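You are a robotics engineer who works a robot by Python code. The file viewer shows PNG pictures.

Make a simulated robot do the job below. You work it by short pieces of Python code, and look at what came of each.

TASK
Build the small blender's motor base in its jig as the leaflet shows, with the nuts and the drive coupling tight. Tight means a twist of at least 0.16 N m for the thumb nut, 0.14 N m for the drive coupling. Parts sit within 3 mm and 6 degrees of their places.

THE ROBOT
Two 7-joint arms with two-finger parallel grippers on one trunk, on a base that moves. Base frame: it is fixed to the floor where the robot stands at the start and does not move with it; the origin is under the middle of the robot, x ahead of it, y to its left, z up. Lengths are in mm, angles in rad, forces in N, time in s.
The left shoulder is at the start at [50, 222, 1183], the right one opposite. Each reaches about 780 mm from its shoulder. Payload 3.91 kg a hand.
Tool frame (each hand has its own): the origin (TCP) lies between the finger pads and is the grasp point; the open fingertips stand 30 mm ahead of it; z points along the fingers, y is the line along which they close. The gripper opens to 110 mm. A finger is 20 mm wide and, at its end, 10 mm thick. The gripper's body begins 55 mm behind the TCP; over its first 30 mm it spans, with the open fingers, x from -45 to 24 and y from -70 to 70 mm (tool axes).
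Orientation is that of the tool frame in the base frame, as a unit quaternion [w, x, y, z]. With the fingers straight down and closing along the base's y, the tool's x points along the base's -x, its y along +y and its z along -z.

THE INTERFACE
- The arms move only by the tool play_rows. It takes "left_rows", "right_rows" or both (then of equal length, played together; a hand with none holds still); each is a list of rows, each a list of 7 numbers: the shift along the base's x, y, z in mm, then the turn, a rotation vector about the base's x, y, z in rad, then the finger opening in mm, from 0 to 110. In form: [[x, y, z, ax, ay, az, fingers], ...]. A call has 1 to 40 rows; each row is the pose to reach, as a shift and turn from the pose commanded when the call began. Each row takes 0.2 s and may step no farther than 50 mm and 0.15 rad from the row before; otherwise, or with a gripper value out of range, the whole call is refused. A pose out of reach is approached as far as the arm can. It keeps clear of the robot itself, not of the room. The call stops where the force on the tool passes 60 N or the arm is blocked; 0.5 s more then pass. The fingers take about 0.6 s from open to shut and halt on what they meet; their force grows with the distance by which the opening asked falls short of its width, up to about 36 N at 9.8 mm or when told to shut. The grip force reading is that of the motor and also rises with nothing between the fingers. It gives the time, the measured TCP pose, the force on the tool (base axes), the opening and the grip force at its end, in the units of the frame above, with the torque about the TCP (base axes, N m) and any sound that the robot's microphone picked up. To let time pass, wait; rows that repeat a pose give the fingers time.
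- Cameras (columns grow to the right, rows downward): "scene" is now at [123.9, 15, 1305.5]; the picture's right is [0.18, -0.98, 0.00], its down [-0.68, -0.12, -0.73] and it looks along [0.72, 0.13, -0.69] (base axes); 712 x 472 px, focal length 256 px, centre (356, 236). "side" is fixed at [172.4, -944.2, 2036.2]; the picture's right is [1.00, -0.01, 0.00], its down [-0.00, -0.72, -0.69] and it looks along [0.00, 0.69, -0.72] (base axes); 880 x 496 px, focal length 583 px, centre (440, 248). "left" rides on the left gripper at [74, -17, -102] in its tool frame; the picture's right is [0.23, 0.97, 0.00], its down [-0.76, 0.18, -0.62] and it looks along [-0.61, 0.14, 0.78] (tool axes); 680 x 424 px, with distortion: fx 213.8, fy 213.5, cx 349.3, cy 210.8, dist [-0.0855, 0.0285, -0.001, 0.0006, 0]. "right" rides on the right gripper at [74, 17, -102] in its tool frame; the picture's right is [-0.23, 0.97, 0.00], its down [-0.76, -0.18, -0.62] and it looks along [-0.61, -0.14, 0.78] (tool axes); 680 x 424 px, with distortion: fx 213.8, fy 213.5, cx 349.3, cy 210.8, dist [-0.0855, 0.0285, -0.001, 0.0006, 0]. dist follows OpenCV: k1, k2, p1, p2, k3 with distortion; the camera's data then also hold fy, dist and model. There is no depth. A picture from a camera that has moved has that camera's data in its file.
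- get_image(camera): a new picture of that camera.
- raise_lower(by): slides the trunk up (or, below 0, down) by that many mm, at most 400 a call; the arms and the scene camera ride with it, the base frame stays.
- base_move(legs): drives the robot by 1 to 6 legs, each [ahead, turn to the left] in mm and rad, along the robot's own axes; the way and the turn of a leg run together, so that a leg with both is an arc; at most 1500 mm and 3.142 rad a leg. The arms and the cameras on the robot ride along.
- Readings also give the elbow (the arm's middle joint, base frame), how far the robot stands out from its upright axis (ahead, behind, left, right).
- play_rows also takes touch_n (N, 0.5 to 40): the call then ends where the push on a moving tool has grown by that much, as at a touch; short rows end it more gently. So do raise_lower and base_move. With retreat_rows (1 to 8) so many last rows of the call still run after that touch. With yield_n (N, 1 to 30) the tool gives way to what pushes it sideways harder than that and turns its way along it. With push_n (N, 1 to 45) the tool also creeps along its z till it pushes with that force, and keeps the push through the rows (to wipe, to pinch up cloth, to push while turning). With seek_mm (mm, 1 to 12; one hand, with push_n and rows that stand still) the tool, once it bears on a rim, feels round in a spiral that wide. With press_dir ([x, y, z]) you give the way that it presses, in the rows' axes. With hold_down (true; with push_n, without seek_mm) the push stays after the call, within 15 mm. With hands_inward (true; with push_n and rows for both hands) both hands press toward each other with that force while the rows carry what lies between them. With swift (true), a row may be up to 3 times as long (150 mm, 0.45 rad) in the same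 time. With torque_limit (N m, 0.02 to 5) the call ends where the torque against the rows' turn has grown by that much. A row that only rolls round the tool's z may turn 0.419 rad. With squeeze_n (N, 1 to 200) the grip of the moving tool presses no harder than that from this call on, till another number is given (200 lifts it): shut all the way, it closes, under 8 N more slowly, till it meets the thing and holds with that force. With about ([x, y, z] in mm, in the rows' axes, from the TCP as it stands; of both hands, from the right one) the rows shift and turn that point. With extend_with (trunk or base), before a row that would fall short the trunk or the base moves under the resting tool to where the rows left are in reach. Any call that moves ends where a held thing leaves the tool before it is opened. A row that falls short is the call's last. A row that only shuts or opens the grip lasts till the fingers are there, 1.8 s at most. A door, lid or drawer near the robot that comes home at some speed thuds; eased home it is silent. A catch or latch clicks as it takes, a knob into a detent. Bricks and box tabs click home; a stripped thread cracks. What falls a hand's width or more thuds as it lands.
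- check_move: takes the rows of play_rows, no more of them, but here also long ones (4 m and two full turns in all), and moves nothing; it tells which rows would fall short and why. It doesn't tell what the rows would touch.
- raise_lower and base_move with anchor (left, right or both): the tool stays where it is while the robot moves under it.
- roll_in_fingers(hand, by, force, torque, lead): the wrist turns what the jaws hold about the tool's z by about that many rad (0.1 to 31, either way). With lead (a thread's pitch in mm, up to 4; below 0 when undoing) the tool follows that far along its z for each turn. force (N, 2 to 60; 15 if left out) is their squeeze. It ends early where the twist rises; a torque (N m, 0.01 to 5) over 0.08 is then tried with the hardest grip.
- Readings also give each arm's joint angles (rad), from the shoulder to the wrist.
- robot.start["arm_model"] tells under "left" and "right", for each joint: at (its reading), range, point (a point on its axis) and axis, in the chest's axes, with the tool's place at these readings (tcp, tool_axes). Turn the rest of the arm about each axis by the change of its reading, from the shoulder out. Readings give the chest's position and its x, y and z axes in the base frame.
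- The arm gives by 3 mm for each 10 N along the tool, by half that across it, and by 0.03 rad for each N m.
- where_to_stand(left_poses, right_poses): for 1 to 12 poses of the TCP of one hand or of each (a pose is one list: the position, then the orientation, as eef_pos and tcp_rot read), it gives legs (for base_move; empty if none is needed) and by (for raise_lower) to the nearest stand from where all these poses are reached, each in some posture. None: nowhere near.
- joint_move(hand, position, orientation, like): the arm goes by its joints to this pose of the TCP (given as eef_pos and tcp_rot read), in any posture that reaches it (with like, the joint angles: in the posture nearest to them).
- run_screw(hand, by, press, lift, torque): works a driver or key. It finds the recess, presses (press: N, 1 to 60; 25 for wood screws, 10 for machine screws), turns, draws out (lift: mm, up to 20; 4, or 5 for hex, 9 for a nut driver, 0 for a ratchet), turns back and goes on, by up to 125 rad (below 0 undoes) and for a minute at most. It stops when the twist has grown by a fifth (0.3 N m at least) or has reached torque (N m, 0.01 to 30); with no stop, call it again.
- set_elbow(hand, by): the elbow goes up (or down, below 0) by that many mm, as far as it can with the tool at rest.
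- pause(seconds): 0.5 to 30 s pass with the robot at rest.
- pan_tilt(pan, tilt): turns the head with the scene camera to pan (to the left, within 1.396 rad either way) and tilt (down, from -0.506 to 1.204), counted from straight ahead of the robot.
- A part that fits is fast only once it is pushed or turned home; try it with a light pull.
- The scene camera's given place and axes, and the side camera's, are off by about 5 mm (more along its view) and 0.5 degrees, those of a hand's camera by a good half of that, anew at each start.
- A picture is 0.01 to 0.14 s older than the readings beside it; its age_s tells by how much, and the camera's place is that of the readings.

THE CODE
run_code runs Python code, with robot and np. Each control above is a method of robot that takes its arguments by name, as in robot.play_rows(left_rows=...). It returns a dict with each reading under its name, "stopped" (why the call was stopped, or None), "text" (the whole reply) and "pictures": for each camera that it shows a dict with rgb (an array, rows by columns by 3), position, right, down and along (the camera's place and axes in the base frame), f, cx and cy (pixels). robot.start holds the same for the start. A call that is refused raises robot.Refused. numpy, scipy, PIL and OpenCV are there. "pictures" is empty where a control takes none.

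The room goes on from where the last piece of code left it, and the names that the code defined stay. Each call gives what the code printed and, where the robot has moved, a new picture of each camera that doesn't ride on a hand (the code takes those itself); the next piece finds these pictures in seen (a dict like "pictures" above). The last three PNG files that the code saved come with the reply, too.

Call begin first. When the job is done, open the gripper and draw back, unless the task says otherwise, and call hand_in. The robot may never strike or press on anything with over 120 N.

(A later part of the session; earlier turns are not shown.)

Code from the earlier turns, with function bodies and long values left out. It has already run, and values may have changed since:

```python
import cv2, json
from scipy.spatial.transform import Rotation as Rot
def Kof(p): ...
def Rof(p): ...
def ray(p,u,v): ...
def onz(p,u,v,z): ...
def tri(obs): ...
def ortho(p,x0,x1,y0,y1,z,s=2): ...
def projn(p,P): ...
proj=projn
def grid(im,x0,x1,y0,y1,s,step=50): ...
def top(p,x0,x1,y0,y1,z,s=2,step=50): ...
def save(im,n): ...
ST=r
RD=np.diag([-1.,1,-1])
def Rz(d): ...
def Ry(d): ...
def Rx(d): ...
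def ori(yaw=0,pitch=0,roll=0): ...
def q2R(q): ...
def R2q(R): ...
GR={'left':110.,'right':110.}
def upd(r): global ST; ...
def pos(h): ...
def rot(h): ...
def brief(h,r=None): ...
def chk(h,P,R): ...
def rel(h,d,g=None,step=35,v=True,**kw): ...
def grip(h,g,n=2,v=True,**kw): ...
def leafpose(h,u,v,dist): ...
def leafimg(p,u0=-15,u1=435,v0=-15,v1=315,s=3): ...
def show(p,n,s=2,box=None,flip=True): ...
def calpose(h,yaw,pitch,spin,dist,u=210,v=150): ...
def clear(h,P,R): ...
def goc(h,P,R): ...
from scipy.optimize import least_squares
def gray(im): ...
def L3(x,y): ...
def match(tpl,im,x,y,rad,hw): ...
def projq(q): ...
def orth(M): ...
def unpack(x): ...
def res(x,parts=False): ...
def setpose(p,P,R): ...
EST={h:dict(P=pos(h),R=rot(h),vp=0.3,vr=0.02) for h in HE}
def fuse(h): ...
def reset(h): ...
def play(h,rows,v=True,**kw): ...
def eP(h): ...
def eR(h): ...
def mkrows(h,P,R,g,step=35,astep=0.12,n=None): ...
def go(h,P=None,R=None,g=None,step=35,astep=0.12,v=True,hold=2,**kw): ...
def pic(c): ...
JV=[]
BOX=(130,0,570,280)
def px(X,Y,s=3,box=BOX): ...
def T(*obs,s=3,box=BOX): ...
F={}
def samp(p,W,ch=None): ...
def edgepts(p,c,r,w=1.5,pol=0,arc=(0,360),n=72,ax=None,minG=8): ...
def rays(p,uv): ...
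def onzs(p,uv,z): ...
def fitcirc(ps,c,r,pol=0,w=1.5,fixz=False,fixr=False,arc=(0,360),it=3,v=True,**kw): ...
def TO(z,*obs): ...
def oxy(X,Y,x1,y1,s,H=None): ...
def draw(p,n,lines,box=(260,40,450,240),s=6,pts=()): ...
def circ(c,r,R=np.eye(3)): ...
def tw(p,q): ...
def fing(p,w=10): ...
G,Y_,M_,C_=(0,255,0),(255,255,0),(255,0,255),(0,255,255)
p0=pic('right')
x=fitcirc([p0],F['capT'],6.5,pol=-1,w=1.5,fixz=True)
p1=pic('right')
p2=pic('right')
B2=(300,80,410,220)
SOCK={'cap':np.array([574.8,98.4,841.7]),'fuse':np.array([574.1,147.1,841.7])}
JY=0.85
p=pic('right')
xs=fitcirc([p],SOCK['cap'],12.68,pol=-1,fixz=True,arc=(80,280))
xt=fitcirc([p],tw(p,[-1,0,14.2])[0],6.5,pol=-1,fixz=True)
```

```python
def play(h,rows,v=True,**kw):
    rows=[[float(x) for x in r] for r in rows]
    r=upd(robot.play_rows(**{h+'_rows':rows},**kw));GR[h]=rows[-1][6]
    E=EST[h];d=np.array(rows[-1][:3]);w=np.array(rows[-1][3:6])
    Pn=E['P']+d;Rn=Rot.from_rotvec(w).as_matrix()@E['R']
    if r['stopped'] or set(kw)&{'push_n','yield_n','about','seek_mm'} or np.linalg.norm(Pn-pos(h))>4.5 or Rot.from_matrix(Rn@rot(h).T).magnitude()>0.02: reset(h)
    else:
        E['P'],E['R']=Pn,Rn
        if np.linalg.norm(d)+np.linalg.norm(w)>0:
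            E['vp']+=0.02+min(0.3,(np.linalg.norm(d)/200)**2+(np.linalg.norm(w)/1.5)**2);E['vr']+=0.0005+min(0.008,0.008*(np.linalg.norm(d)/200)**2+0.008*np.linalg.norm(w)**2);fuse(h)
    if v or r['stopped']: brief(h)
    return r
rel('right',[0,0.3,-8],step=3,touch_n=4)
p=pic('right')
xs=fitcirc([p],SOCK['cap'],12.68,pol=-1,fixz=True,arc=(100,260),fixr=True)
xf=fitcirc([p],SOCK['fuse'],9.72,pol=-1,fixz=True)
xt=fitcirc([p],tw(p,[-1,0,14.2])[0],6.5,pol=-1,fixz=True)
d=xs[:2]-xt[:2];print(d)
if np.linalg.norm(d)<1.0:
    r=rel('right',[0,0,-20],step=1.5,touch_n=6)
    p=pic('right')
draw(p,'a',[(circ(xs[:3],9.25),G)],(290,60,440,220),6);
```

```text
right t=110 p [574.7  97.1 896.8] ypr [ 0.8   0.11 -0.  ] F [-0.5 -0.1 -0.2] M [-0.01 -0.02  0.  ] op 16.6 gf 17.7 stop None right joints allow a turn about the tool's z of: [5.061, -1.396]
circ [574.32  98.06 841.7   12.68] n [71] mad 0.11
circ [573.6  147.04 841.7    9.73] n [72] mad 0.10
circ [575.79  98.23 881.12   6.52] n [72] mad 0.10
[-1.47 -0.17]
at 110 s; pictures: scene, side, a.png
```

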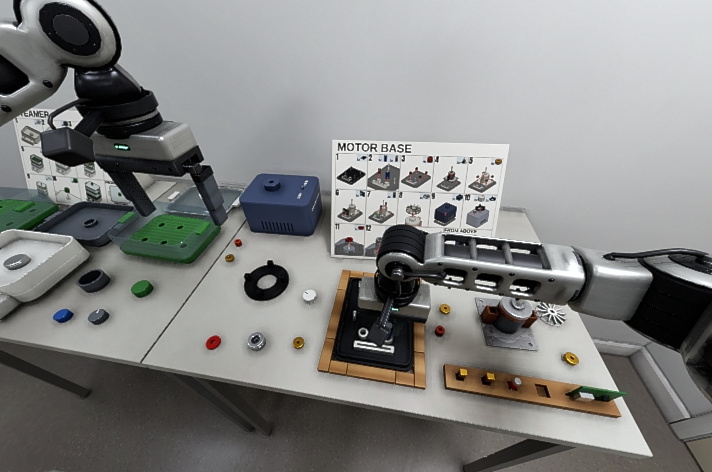

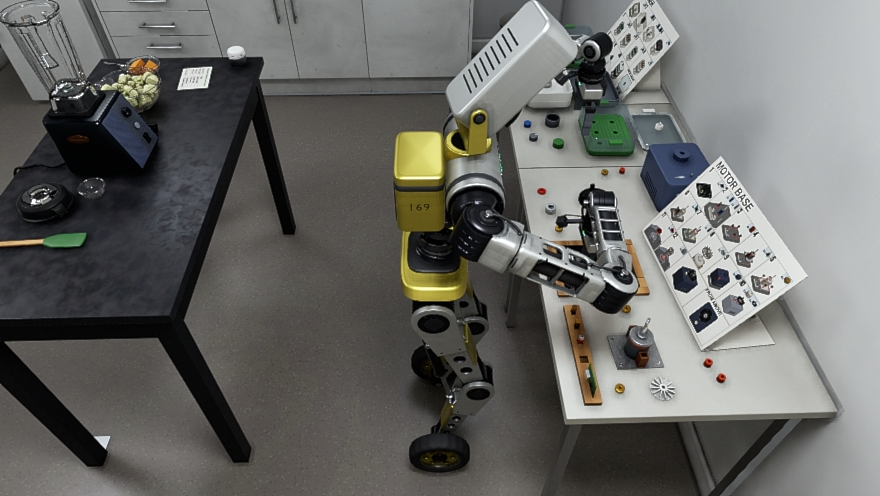

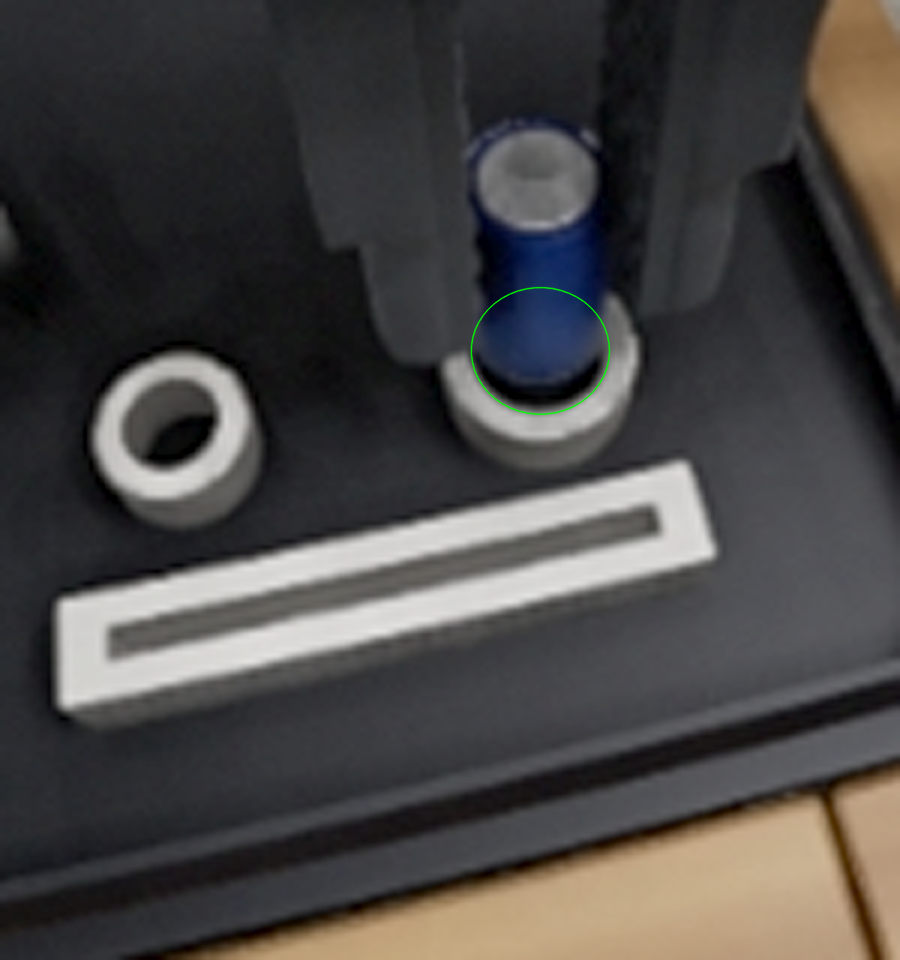

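```python
def settle(h,t=0.6):
    upd(robot.pause(seconds=t));fuse(h)
def m_circ(c,r,pol,arc=(0,360),n=48):
    th=np.radians(np.linspace(arc[0],arc[1],n,endpoint=False));N=np.stack([np.cos(th),np.sin(th),0*th],1)
    return np.array(c)+r*N,N,np.full(n,pol)
def m_rect(c,a,b,yaw,pol,step=2.,sides='xXyY'):
    Ws=[];Ns=[]
    for k,(n,hn,t,ht) in dict(X=([1,0,0],a,[0,1,0],b),x=([-1,0,0],a,[0,1,0],b),Y=([0,1,0],b,[1,0,0],a),y=([0,-1,0],b,[1,0,0],a)).items():
        if k not in sides: continue
        ss=np.linspace(-ht+1.2,ht-1.2,max(3,int(2*ht/step)))
        Ws.append(np.array(n)*hn+ss[:,None]*np.array(t));Ns.append(np.tile(n,(len(ss),1)))
    W=np.vstack(Ws)@Rz(yaw).T+c;N=np.vstack(Ns)@Rz(yaw).T
    return W,N,np.full(len(W),pol)
def mcat(*ms): return tuple(np.concatenate([m[i] for m in ms]) for i in range(3))
def medges(p,m,off,w,minG=12):
    W,N,pol=m;rr=np.arange(-w,w+.01,0.1);Q=W[:,None]+off+N[:,None]*rr[None,:,None]
    I=samp(p,Q);Gd=np.gradient(I,0.1,axis=1)
    g=np.where(pol[:,None]==0,np.linalg.norm(Gd,axis=2)/1.7,pol[:,None]*Gd.mean(2))
    j=g.argmax(1);ok=(j>0)&(j<len(rr)-1)&(g.max(1)>minG)
    return ok,proj(p,Q[np.arange(len(W)),j][ok])
def mfit(p,m,w=2.0,sz=1.5,v=True,off0=(0,0,0),minG=12):
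    # shift of the model (as seen with the picture's pose) 
    W,N,pol=m;off=np.array(off0,float);o=np.array(p['position'])
    for k in range(3):
        ok,uv=medges(p,m,off,w if k==0 else min(w,1.0),minG);d=rays(p,uv)
        def f(y):
            Q=o+d*((W[ok,2]+y[2]-o[2])/d[:,2])[:,None]
            return np.r_[((Q-W[ok]-y)*N[ok]).sum(1),(y[2]-off0[2])*0.6/sz]
        so=least_squares(f,off,loss='cauchy',f_scale=0.25);off=so.x
    if v: print('off',off,'n',ok.sum(),'/',len(W),'mad %.2f'%np.median(np.abs(so.fun)))
    return off
def jm(x): return mcat(m_circ([x[0],x[1],x[4]],x[5],-1),m_circ([x[2],x[3],x[4]],x[6],-1),m_rect([x[7],x[8],x[4]],x[9],x[10],x[11],-1))
xj=np.array([574.1,147.1,574.8,98.4,841.7,9.72,12.68,548,122.6,5.9,38.7,0.87])
vs=[JV[0],JV[1],JV[3],JV[4]];offs=np.zeros((4,3))
for it in range(3):
    m=jm(xj);Es=[medges(q,m,o,1.5) for q,o in zip(vs,offs)];Ds=[rays(q,e[1]) for q,e in zip(vs,Es)]
    def f(y):
        W,N,_=jm(y[:12]);O=y[12:].reshape(-1,3);out=[]
        for q,(ok,uv),d,of in zip(vs,Es,Ds,O):
            o=q['position'];Q=o+d*((W[ok,2]+of[2]-o[2])/d[:,2])[:,None];out.append(((Q-W[ok]-of)*N[ok]).sum(1))
        return np.concatenate(out+[O.ravel()*0.4])
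    so=least_squares(f,np.r_[xj,offs.ravel()],loss='cauchy',f_scale=0.3);xj=so.x[:12];offs=so.x[12:].reshape(-1,3)
print(xj,offs,np.median(np.abs(so.fun)))
JM=jm(xj)
settle('right');brief('right');p=pic('right');print(eP('right'));off=mfit(p,JM)
xt=fitcirc([p],tw(p,[-1,0,14.2])[0],6.5,pol=-1,fixz=True)
print('cap rel socket',xt[:2]-(xj[2:4]+off[:2]))
```

```text
Traceback (most recent call last):
  File "code24", line 43, in <module>
    so=least_squares(f,np.r_[xj,offs.ravel()],loss='cauchy',f_scale=0.3);xj=so.x[:12];offs=so.x[12:].reshape(-1,3)
  File "code24", line 41, in f
    o=q['position'];Q=o+d*((W[ok,2]+of[2]-o[2])/d[:,2])[:,None];out.append(((Q-W[ok]-of)*N[ok]).sum(1))
                            ~^^^^^^
IndexError: boolean index did not match indexed array along axis 0; size of axis is 178 but size of corresponding boolean axis is 182
at 110 s; pictures: none, as the robot has not moved
```

```python
def m_rect(c,a,b,yaw,pol,nx=30,ny=6,sides='xXyY'):
    Ws=[];Ns=[]
    for k,(n,hn,t,ht,cnt) in dict(X=([1,0,0],a,[0,1,0],b,nx),x=([-1,0,0],a,[0,1,0],b,nx),Y=([0,1,0],b,[1,0,0],a,ny),y=([0,-1,0],b,[1,0,0],a,ny)).items():
        if k not in sides: continue
        ss=np.linspace(-ht+1.2,ht-1.2,cnt)
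        Ws.append(np.array(n)*hn+ss[:,None]*np.array(t));Ns.append(np.tile(n,(len(ss),1)))
    W=np.vstack(Ws)@Rz(yaw).T+c;N=np.vstack(Ns)@Rz(yaw).T
    return W,N,np.full(len(W),pol)
xj=np.array([574.1,147.1,574.8,98.4,841.7,9.72,12.68,548,122.6,5.9,38.7,0.87]);offs=np.zeros((4,3))
for it in range(3):
    m=jm(xj);Es=[medges(q,m,o,1.5) for q,o in zip(vs,offs)];Ds=[rays(q,e[1]) for q,e in zip(vs,Es)]
    so=least_squares(f,np.r_[xj,offs.ravel()],loss='cauchy',f_scale=0.3);xj=so.x[:12];offs=so.x[12:].reshape(-1,3)
print(xj,offs,np.median(np.abs(so.fun)))
JM=jm(xj)
settle('right');brief('right');p=pic('right');print(eP('right'));off=mfit(p,JM)
xt=fitcirc([p],tw(p,[-1,0,14.2])[0],6.5,pol=-1,fixz=True)
print('cap rel socket',xt[:2]-(xj[2:4]+off[:2]))
```

```text
[ 565.28  137.66  565.28  137.66 1019.56    0.      0.    565.28  137.66   -0.      0.    -87.33] [[  0.06  -8.86  45.08]
 [-39.91  -0.04  -0.34]
 [ -6.99 -43.63   0.92]
 [ 18.55   4.71  -0.1 ]] 0.00011250029116563476
right t=111 p [574.6  97.  896.8] ypr [ 0.8   0.11 -0.  ] F [ 0.4 -0.2 -0.3] M [-0.03 -0.03  0.  ] op 16.6 gf 17.9 stop None
[574.53  97.48 895.72]
Traceback (most recent call last):
  File "code25", line 16, in <module>
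    settle('right');brief('right');p=pic('right');print(eP('right'));off=mfit(p,JM)
                                                                         ~~~~^^^^^^
  File "code24", line 26, in mfit
    ok,uv=medges(p,m,off,w if k==0 else min(w,1.0),minG);d=rays(p,uv)
                                                           ~~~~^^^^^^
  File "code16", line 24, in rays
    xy=cv2.undistortPointsIter(uv.reshape(-1,1,2).astype(float),Kof(p),np.array(p.get('dist',np.zeros(5)),float),None,None,(3,50,1e-9))[:,0]
       ~~~~~~~~~~~~~~~~~~~~~~~^^^^^^^^^^^^^^^^^^^^^^^^^^^^^^^^^^^^^^^^^^^^^^^^^^^^^^^^^^^^^^^^^^^^^^^^^^^^^^^^^^^^^^^^^^^^^^^^^^^^^^^^^
cv2.error: OpenCV(4.12.0) /io/opencv/modules/calib3d/src/undistort.dispatch.cpp:347: error: (-215:Assertion failed) CV_IS_MAT(_src) && CV_IS_MAT(_dst) && (_src->rows == 1 || _src->cols == 1) && (_dst->rows == 1 || _dst->cols == 1) && _src->cols + _src->rows - 1 == _dst->rows + _dst->cols - 1 && (CV_MAT_TYPE(_src->type) == CV_32FC2 || CV_MAT_TYPE(_src->type) == CV_64FC2) && (CV_MAT_TYPE(_dst->type) == CV_32FC2 || CV_MAT_TYPE(_dst->type) == CV_64FC2) in function 'cvUndistortPointsInternal'
at 111 s; pictures: scene, side
```

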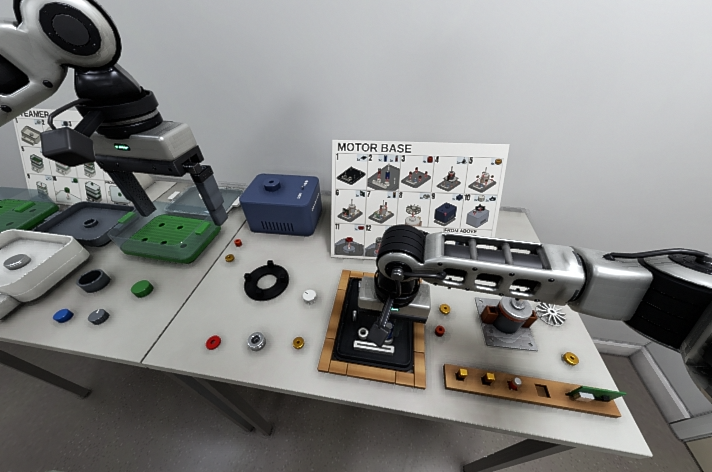

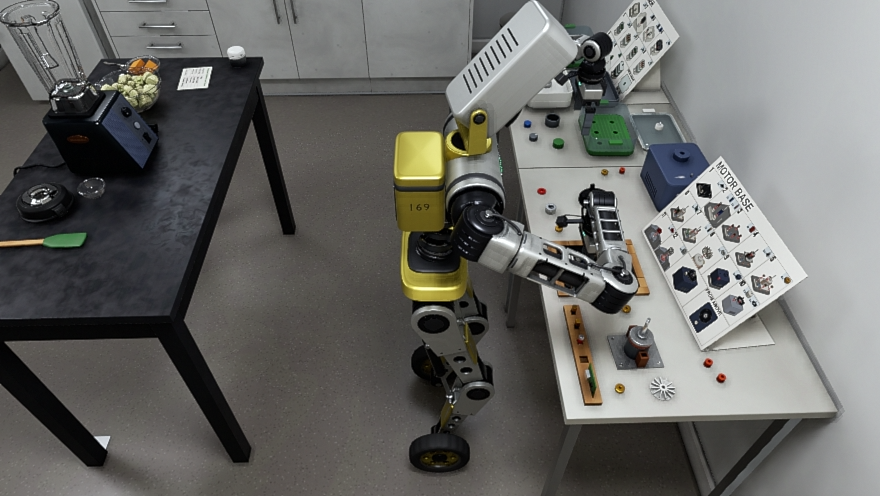

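```python
def mfit(p,m,w=2.0,sz=1.5,v=True,off0=(0,0,0),minG=12):
    W,N,pol=m;off=np.array(off0,float);o=np.array(p['position']);H0=o[2]-W[:,2]
    for k in range(3):
        ok,uv=medges(p,m,off,w if k==0 else min(w,1.0),minG);d=rays(p,uv)
        def f(y):
            Q=o+d*((W[ok,2]+y[2]-o[2])/d[:,2])[:,None]
            e=((Q-W[ok]-y)*N[ok]).sum(1)*H0[ok]/(H0[ok]-y[2])
            return np.r_[np.sign(e)*0.25*np.sqrt(np.log1p((e/0.25)**2)),(y[2]-off0[2])*0.4/sz]
        so=least_squares(f,off);off=so.x
    if v: print('off',off,'n',ok.sum(),'/',len(W),'mad %.2f'%np.median(np.abs(so.fun)))
    return off
def rob(e,c=0.25): return np.sign(e)*c*np.sqrt(np.log1p((e/c)**2))
xj=np.array([574.1,147.1,574.8,98.4,841.7,9.72,12.68,548,122.6,5.9,38.7,0.87]);offs=np.zeros((4,3))
for it in range(3):
    m=jm(xj);Es=[medges(q,m,o,1.5) for q,o in zip(vs,offs)];Ds=[rays(q,e[1]) for q,e in zip(vs,Es)]
    def f(y):
        W,N,_=jm(y[:12]);O=y[12:].reshape(-1,3);out=[]
        for q,(ok,uv),d,of in zip(vs,Es,Ds,O):
            o=q['position'];Q=o+d*((W[ok,2]+of[2]-o[2])/d[:,2])[:,None];out.append(rob(((Q-W[ok]-of)*N[ok]).sum(1)*180/(o[2]-W[ok,2]-of[2])))
        return np.concatenate(out+[O.ravel()*0.6])
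    so=least_squares(f,np.r_[xj,offs.ravel()]);xj=so.x[:12];offs=so.x[12:].reshape(-1,3)
print(xj,offs,np.median(np.abs(so.fun)))
JM=jm(xj)
p=pic('right');print(eP('right'));off=mfit(p,JM)
xt=fitcirc([p],tw(p,[-1,0,14.2])[0],6.5,pol=-1,fixz=True)
print('cap rel socket',xt[:2]-(xj[2:4]+off[:2]))
```

```text
[573.76 146.63 574.56  98.62 843.85   9.57  12.52 548.07 122.24   6.09  38.59   0.88] [[ 0.22  0.34 -0.19]
 [-0.03  0.46 -0.13]
 [ 0.08 -0.43 -0.13]
 [-0.28 -0.36  0.45]] 0.09642478379142813
[574.53  97.48 895.72]
off [-0.17  0.05 -0.34] n 146 / 168 mad 0.17
circ [575.81  98.03 881.52   6.51] n [72] mad 0.09
cap rel socket [ 1.42 -0.64]
at 111 s; pictures: none, as the robot has not moved
```

```python
rel('right',[-0.8,0.6,0]);
r=rel('right',[0,0,-20],step=1.5,touch_n=6)
settle('right');brief('right')
p=pic('right');off=mfit(p,JM)
draw(p,'a',[],(290,60,440,220),6);
```

```text
right t=112 p [574.1  97.4 895.3] ypr [ 0.8   0.11 -0.  ] F [-0.4 -0.9  0.2] M [ 0.03 -0.01  0.01] op 16.6 gf 17.8 stop None right joints allow a turn about the tool's z of: [5.061, -1.396]
right t=113 p [574.   97.5 895.2] ypr [ 0.8   0.11 -0.  ] F [0.7 0.1 0.7] M [ 0.03 -0.02  0.01] op 16.6 gf 17.9 stop stopped in row 4 (right hand): the force on the tool changed by as much as was asked; the commanded pose now lies on the row's line, as far along as the tool got right joints allow a turn about the tool's z of: [5.061, -1.396] stopped in row 4 (right hand): the force on the tool changed by as much as was asked; the commanded pose now lies on the row's line, as far along as the tool got
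right t=113 p [572.8  98.7 894.5] ypr [ 0.8   0.11 -0.  ] F [0.7 0.5 0.1] M [ 0.02 -0.01 -0.01] op 16.6 gf 18.0 stop None
off [ 0.74 -0.21 -0.27] n 148 / 168 mad 0.17
at 113 s; pictures: scene, side, a.png
```

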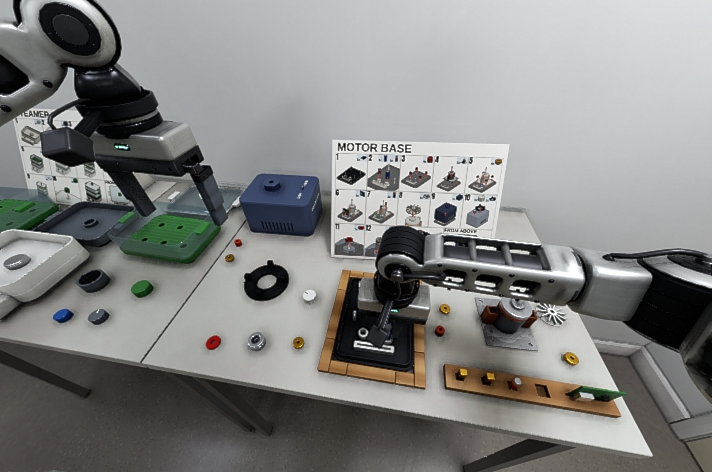

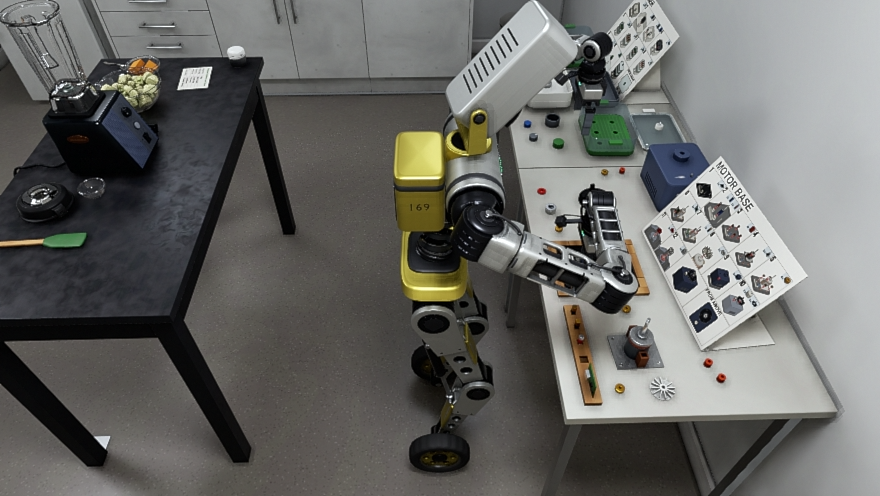

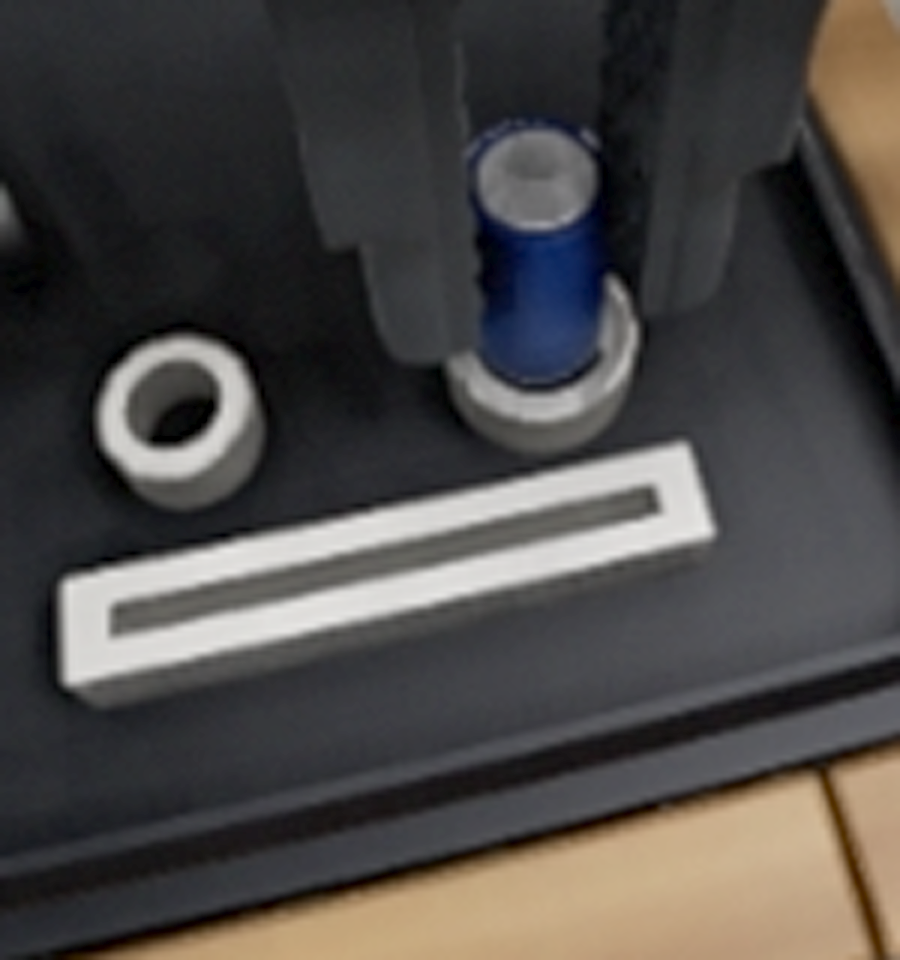

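```python
c=np.array([xj[2],xj[3],xj[4]])+off
def toph(p,c,half,s=20,circs=(),step=5):
    x0,x1,y0,y1=c[0]-half,c[0]+half,c[1]-half,c[1]+half
    im=ortho(p,x0,x1,y0,y1,c[2],s);im=(255*(im/255.)**0.7).astype(np.uint8)
    for (cx,cy,r,col) in circs: cv2.circle(im,(int((y1-cy)*s*16),int((x1-cx)*s*16)),int(r*s*16),col,1,cv2.LINE_AA,4)
    return grid(im,x0,x1,y0,y1,s,step)
xi=fitcirc([p],c,9.2,pol=1,fixz=True,arc=(100,290))
print(c)
save(toph(p,c,20,24,[(c[0],c[1],9.25,G),(c[0],c[1],12.5,G),(c[0],c[1],8.5,Y_)]),'a')
```

```text
circ [574.42  98.48 843.58   8.8 ] n [70] mad 0.10
[575.29  98.41 843.58]
at 113 s; pictures: a.png
```

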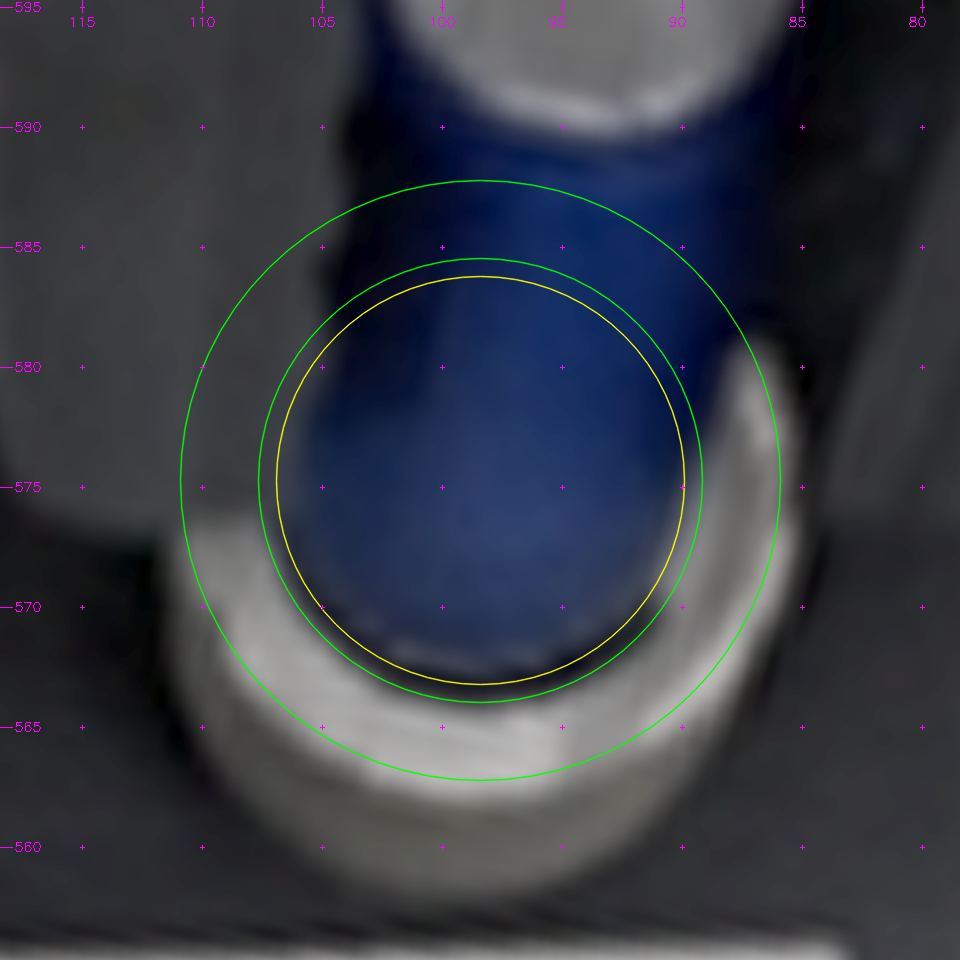

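```python
rel('right',[-0.6,0,0])
r=play('right',[[0,0,0,0,0,0,0]]*3,push_n=12,seek_mm=2.5)
settle('right');brief('right')
p=pic('right');off=mfit(p,JM)
draw(p,'a',[],(290,60,440,220),6);
```

```text
right t=114 p [572.8  98.7 894.5] ypr [ 0.8 -0.   0. ] F [-0.1 -0.2  0.5] M [-0.01  0.01  0.05] op 16.6 gf 17.7 stop None right joints allow a turn about the tool's z of: [5.061, -1.396]
right t=118 p [572.5  97.5 883.1] ypr [ 0.92 -0.23 -0.11] F [0.5 1.  1.1] M [ 0.02 -0.04  0.02] op 16.6 gf 17.4 stop stopped in row 3 (right hand): it sank and bears again, or is held from two sides; the commanded pose is now the measured one right joints allow a turn about the tool's z of: [5.061, -1.396] the right tool went since the first touch: [0.1, 0.0, -6.0] heard: snap stopped in row 3 (right hand): it sank and bears again, or is held from two sides; the commanded pose is now the measured one
right t=118 p [572.5  97.5 883.1] ypr [ 0.92 -0.23 -0.11] F [ 1.  -0.8 -0.6] M [-0.01 -0.03  0.03] op 16.6 gf 17.0 stop None
off [ 1.03  0.05 -1.96] n 126 / 168 mad 0.11
at 118 s; pictures: scene, side, a.png
```

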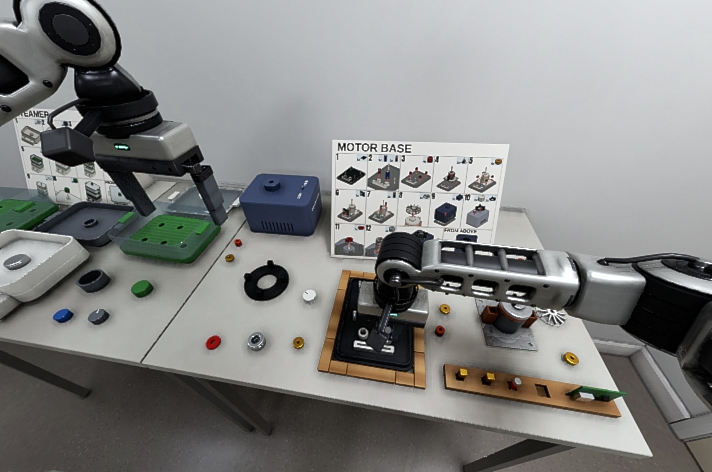

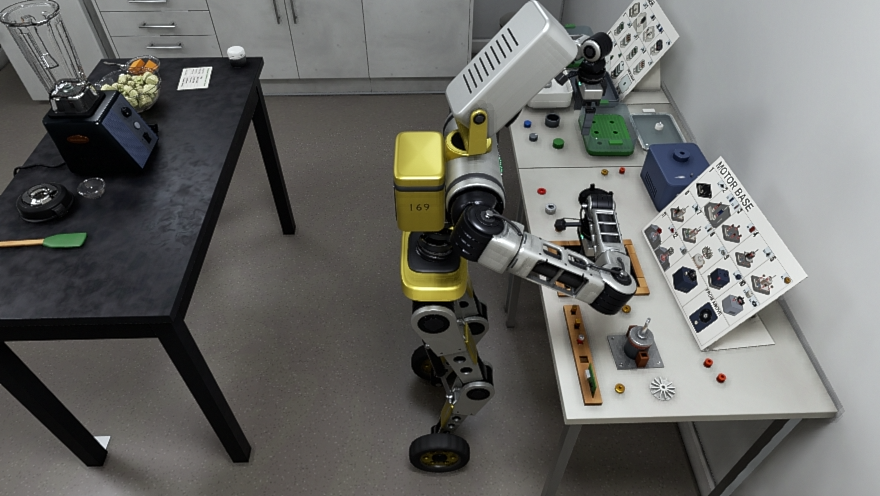

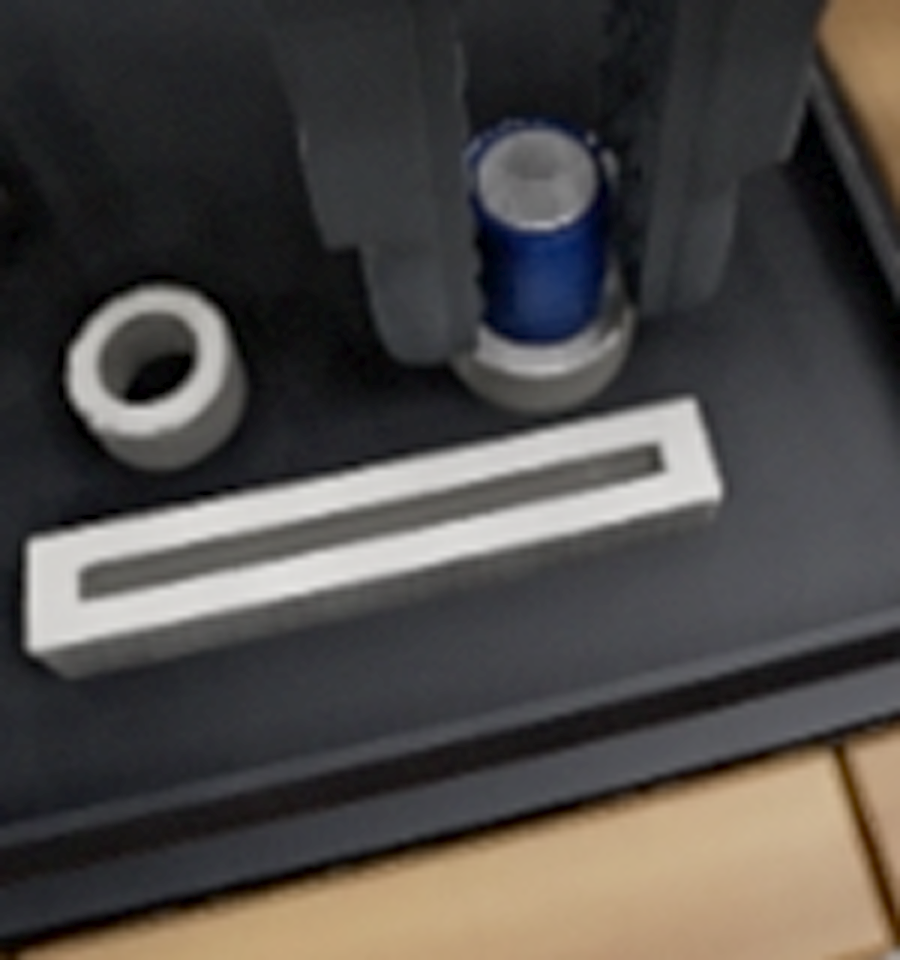

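```python
def brief(h,r=None):
    r=r or ST
    R=q2R(r[h+'_tcp_rot']);e=Rot.from_matrix(R@RD.T).as_euler('ZYX',degrees=True)
    extra=[l for l in r['text'].split('\n') if not l.startswith(('left_','right_','clock','trunk tr','robot x','stands out','chest ','head pan','left joints allow','right joints allow')) and l!=r['stopped']]
    print(h,'t=%.0f'%r['clock'],'p',np.array(r[h+'_eef_pos']),'ypr',e*[1,-1,1],'F',np.array(r[h+'_contact_force']),'M',np.array(r[h+'_moment']),'op',r[h+'_opening'],'gf',r[h+'_finger_force'],('STOP '+r['stopped'][:140]) if r['stopped'] else '',*extra)
grip('right',30,3)
rel('right',[0,0,50],step=15)
settle('right');pc=pic('right');mfit(pc,JM)
go('right',[527,-128.8,940],ori(JY),g=26)
go('right',[527,-128.8,896],step=20);settle('right')
p=pic('right');x=fitcirc([p],F['fuseT'],5.3,pol=-1,w=1.5,fixz=True)
go('right',[x[0],x[1],873],step=12);settle('right')
p0=pic('right');x0=fitcirc([p0],F['fuseT'],5.3,pol=-1,w=1.5,fixz=True);print(eP('right'))
save(np.hstack([draw(q,None,[],(290,60,440,220),4) for q in(pc,p0)]),'a')
```

```text
right t=119 p [572.5  97.5 883.1] ypr [ 0.92 -0.23 -0.11] F [0.  0.6 0.1] M [0.01 0.01 0.01] op 29.5 gf 0.1 
right t=120 p [572.4  98.5 933.1] ypr [ 0.92 -0.23 -0.11] F [0.  0.3 0.2] M [ 0.02 -0.02  0.02] op 29.5 gf 0.0 
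off [ 0.4  -0.1  -1.49] n 157 / 168 mad 0.17
right t=123 p [ 527.  -128.6  938.8] ypr [ 0.92 -0.11  0.12] F [ 0.4  0.8 -0.3] M [-0.03 -0.01  0.03] op 26.2 gf 0.0 
right t=124 p [ 527.2 -129.3  896. ] ypr [ 0.92 -0.11  0.12] F [-0.2  0.4  0.6] M [-0.05  0.01  0.04] op 26.2 gf 0.0 
circ [ 527.5  -128.83  857.76    5.39] n [72] mad 0.09
right t=126 p [ 528.4 -129.6  871.5] ypr [ 0.92 -0.11  0.  ] F [ 0.6 -0.7  0.3] M [-0.03  0.   -0.01] op 26.2 gf 0.1 
circ [ 527.72 -128.67  857.76    5.4 ] n [72] mad 0.19
[ 527.89 -129.2   872.29]
at 126 s; pictures: scene, side, a.png
```

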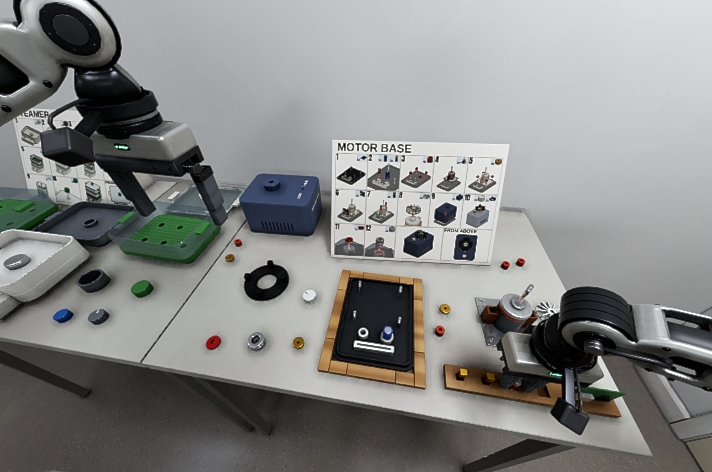

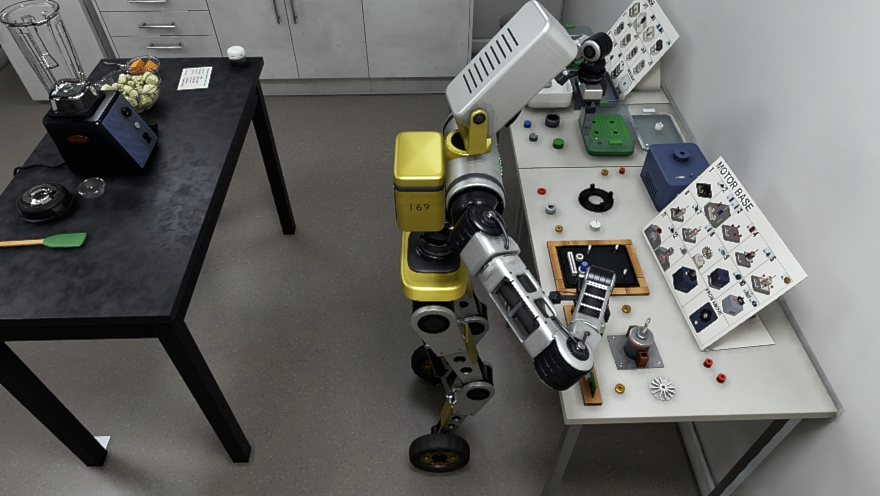

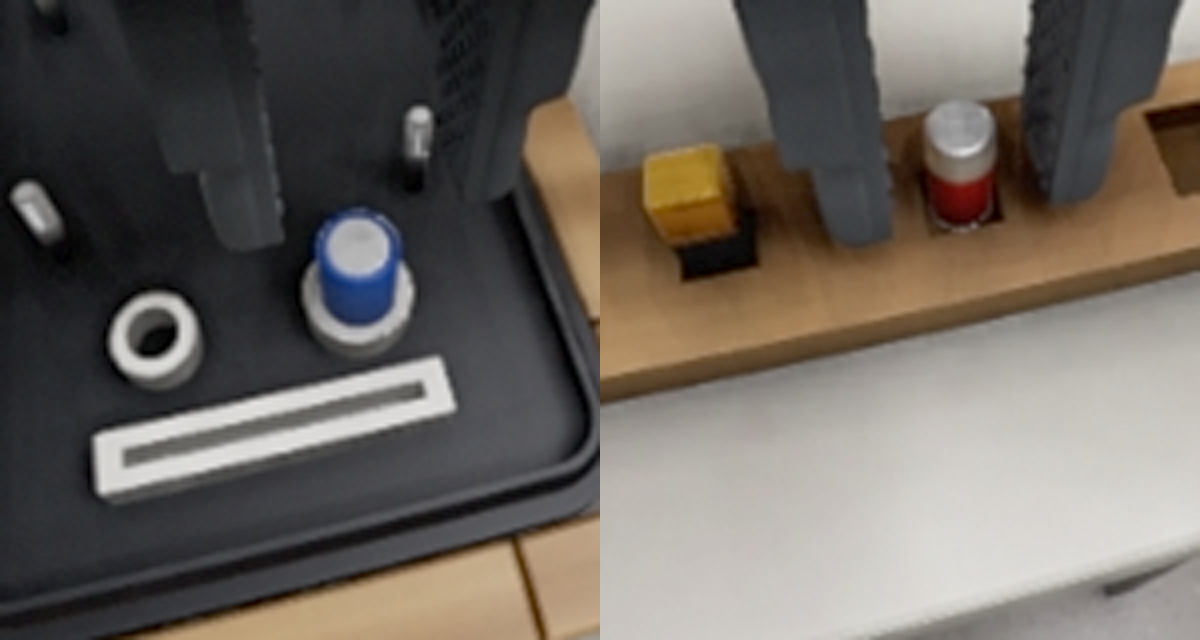

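```python
grip('right',0,2,squeeze_n=16)
rel('right',[0,0,40],step=8);settle('right');pf=pic('right')
go('right',[535,-100,945]);go('right',[573,146.6,945],ori(JY));settle('right');q1=pic('right')
go('right',[573,146.6,902],step=15);settle('right');q2=pic('right')
JM2=mcat(m_rect([xj[7],xj[8],xj[4]],xj[9],xj[10],xj[11],-1),m_circ([xj[0],xj[1],xj[4]],xj[5],-1,(100,260),24))
o1=mfit(q1,JM2);o2=mfit(q2,JM2)
for q in(q1,q2,pc):
    for z in(866,868,870): fitcirc([q],[574.6,98.5,z],6.5,pol=-1,fixz=True,w=2)
xt=fitcirc([q2],tw(q2,[0,0.5,14.5])[0],5.4,pol=-1,fixz=True);print(eP('right'))
save(np.hstack([draw(pf,None,[],(310,80,410,220),6),draw(q2,None,[(circ(xt[:3],5.4),Y_),(circ(xt[:3]-[0,0,35],5.4),Y_)],(310,80,410,220),6)]),'a')
```

```text
right t=128 p [ 527.4 -129.5  873.5] ypr [ 0.8  -0.11  0.  ] F [ 0.4 -0.6 -0.1] M [-0.01  0.03 -0.02] op 10.8 gf 15.5 
right t=129 p [ 528.  -128.3  912.1] ypr [ 0.8  -0.11  0.  ] F [-0.2 -0.2  0.1] M [0.   0.   0.04] op 10.8 gf 15.5 
right t=130 p [ 534.2 -100.2  945.8] ypr [ 0.8  -0.11  0.  ] F [-0.1  0.  -0.2] M [-0.01  0.02  0.03] op 10.8 gf 14.7 
right t=133 p [574.6 146.7 946. ] ypr [ 0.8   0.11 -0.12] F [0.7 0.  0.1] M [0.02 0.   0.02] op 10.8 gf 15.8 
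right t=134 p [573.2 145.8 902.3] ypr [ 0.8   0.11 -0.12] F [ 1.1 -0.1  0. ] M [-0.01  0.02 -0.01] op 10.8 gf 14.9 
off [ 0.01 -1.6  -0.21] n 96 / 96 mad 0.10
off [ 0.51 -0.89  0.13] n 94 / 96 mad 0.09
circ [574.82  97.09 866.     6.74] n [72] mad 0.09
circ [574.    97.81 868.     6.67] n [72] mad 0.05
circ [573.18  98.53 870.     6.59] n [72] mad 0.09
circ [575.52  97.55 866.     6.78] n [72] mad 0.09
circ [574.43  98.48 868.     6.68] n [72] mad 0.09
circ [573.34  99.41 870.     6.58] n [72] mad 0.10
circ [575.    98.2  866.     6.72] n [72] mad 0.00
circ [574.11  98.39 868.     6.63] n [72] mad 0.00
circ [573.23  98.58 870.     6.55] n [72] mad 0.00
circ [572.3  146.61 887.66   5.56] n [53] mad 0.11
[573.11 146.14 902.16]
at 135 s; pictures: scene, side, a.png
```

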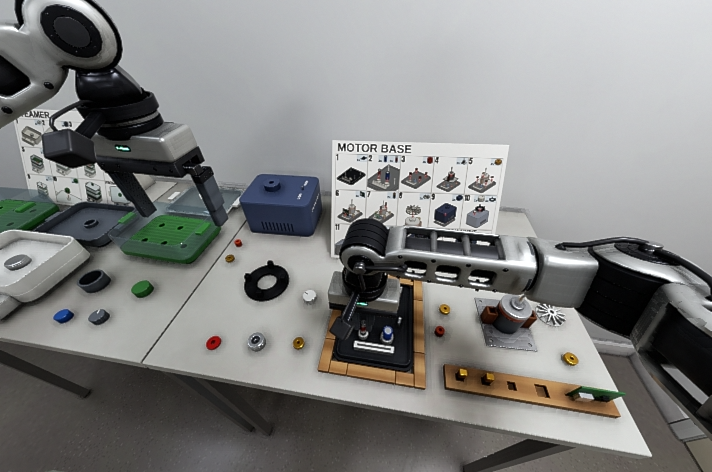

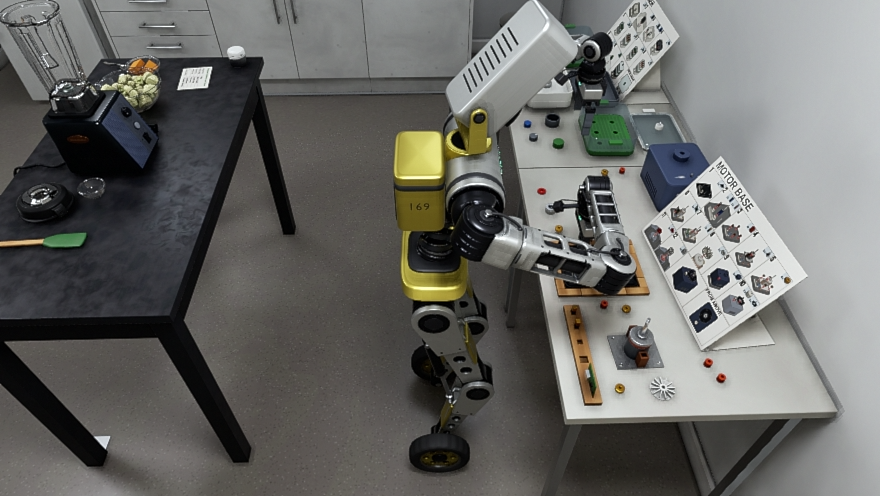

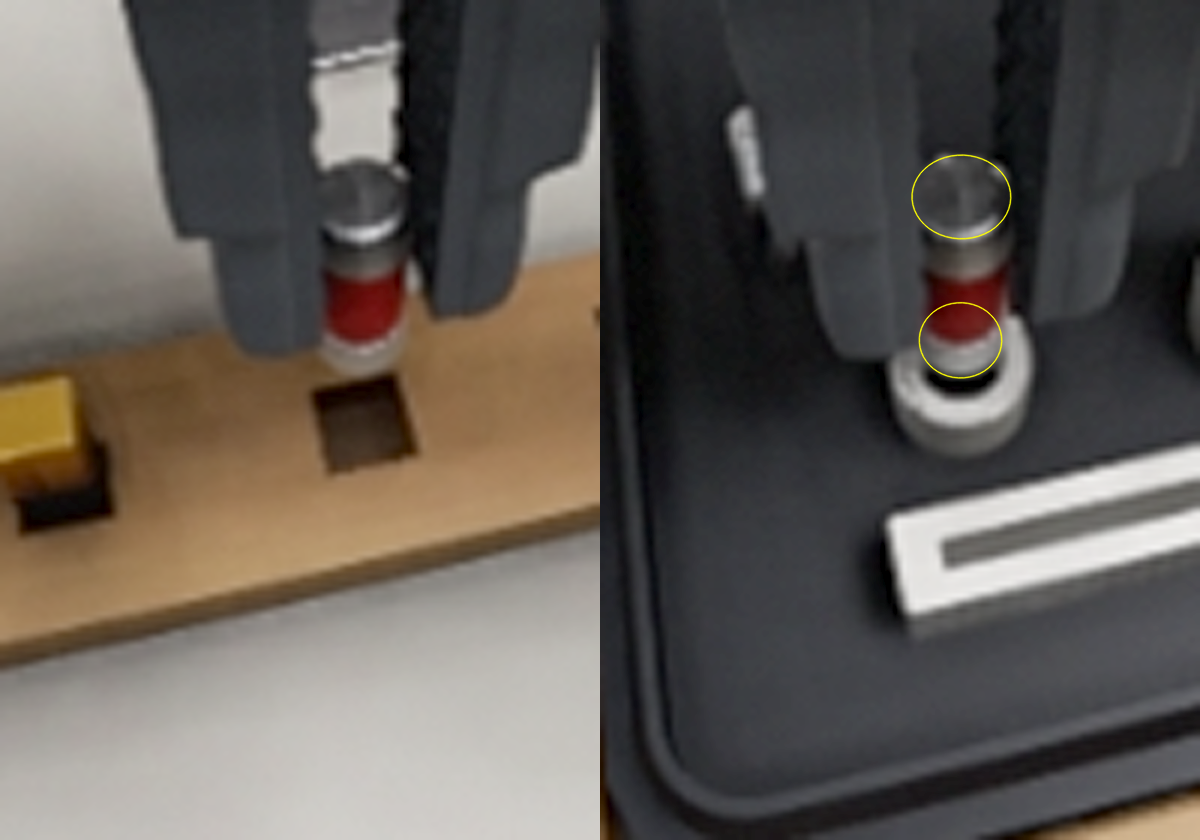

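```python
rel('right',[0.9,-0.8,-6],step=3);settle('right');q=pic('right');mfit(q,JM2)
r=play('right',[[0,0,0,0,0,0,0]]*3,push_n=11,seek_mm=2.5)
settle('right');brief('right')
p=pic('right');off=mfit(p,JM2)
save(np.hstack([draw(k,None,[],(310,80,410,220),6) for k in(q,p)]),'a')
```

```text
right t=136 p [572.2 146.1 895.4] ypr [ 0.8   0.23 -0.  ] F [-0.3 -0.6  0.1] M [0. 0. 0.] op 10.8 gf 16.2 
off [ 0.39 -1.44  0.02] n 87 / 96 mad 0.09
right t=139 p [573.8 146.7 881.2] ypr [ 0.8 -0.   0. ] F [ 0.1 -1.4  0.5] M [-0.06 -0.02  0.01] op 10.8 gf 15.3 STOP stopped in row 3 (right hand): it sank and bears again, or is held from two sides; the commanded pose is now the measured one the right tool went since the first touch: [0.5, -0.6, 0.1] heard: snap
right t=140 p [573.8 146.7 881.2] ypr [ 0.8  -0.   -0.11] F [ 0.2 -1.2  0.7] M [-0.08 -0.05  0.02] op 10.8 gf 15.6 
off [ 0.48 -0.1  -0.66] n 77 / 96 mad 0.09
at 140 s; pictures: scene, side, a.png
```

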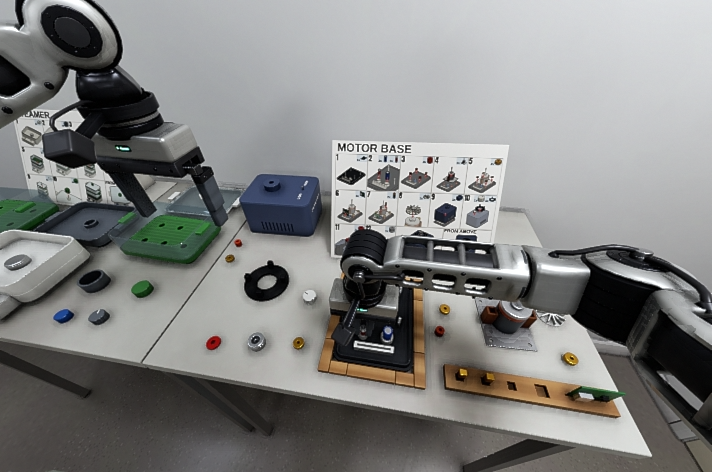

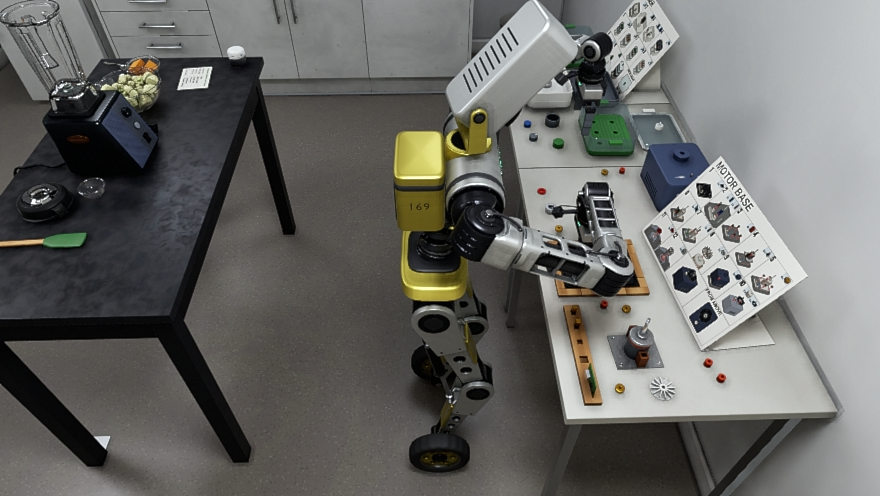

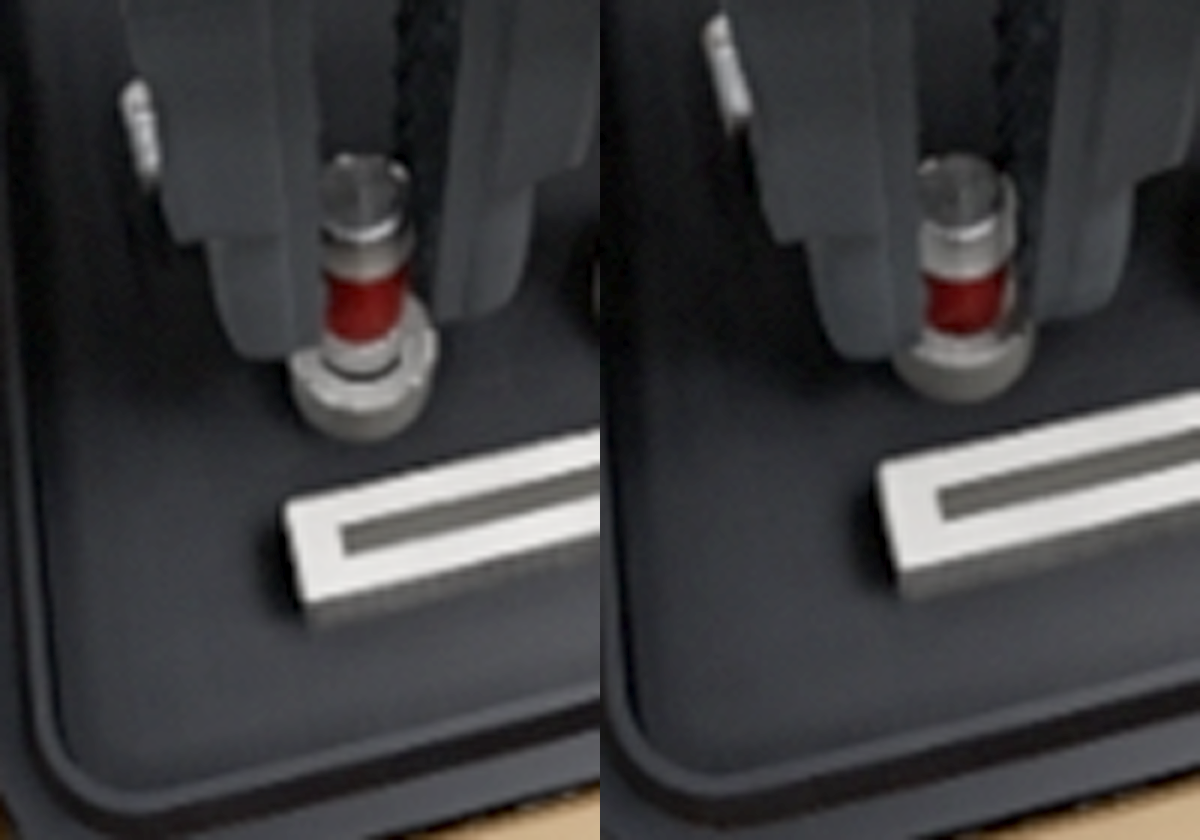

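```python
grip('right',26,3)
rel('right',[0,0,45],step=15)
def look(h,P,R,**kw):
    t=chk(h,P,R)
    if 'every row' not in t: print('UNREACH',P,t);return None
    go(h,P,R,v=False,hold=1,**kw);settle(h,0.5);return pic(h)
MV=[look('right',[660,125,925],ori(JY),g=110)]
MV.append(look('right',[640,45,925],ori(0)))
MV.append(look('right',[620,-10,900],ori(0),g=60))
MV.append(look('right',[670,-10,900],ori(0),g=60))
MV.append(look('right',[630,-40,915],ori(45),g=60))
show(MV[0],'a',3,BOX);show(MV[2],'b',3,BOX);show(MV[4],'c',3,BOX)
```

```text
right t=140 p [573.7 146.8 881.3] ypr [ 0.92 -0.   -0.11] F [ 0.2  1.  -0.3] M [ 0.02 -0.01 -0.01] op 25.9 gf 0.0 
right t=142 p [574.8 145.8 928.1] ypr [ 0.8  -0.   -0.11] F [ 0.4  0.7 -0.6] M [-0.02  0.01  0.  ] op 25.9 gf 0.0
at 150 s; pictures: scene, side, a.png, b.png, c.png
```

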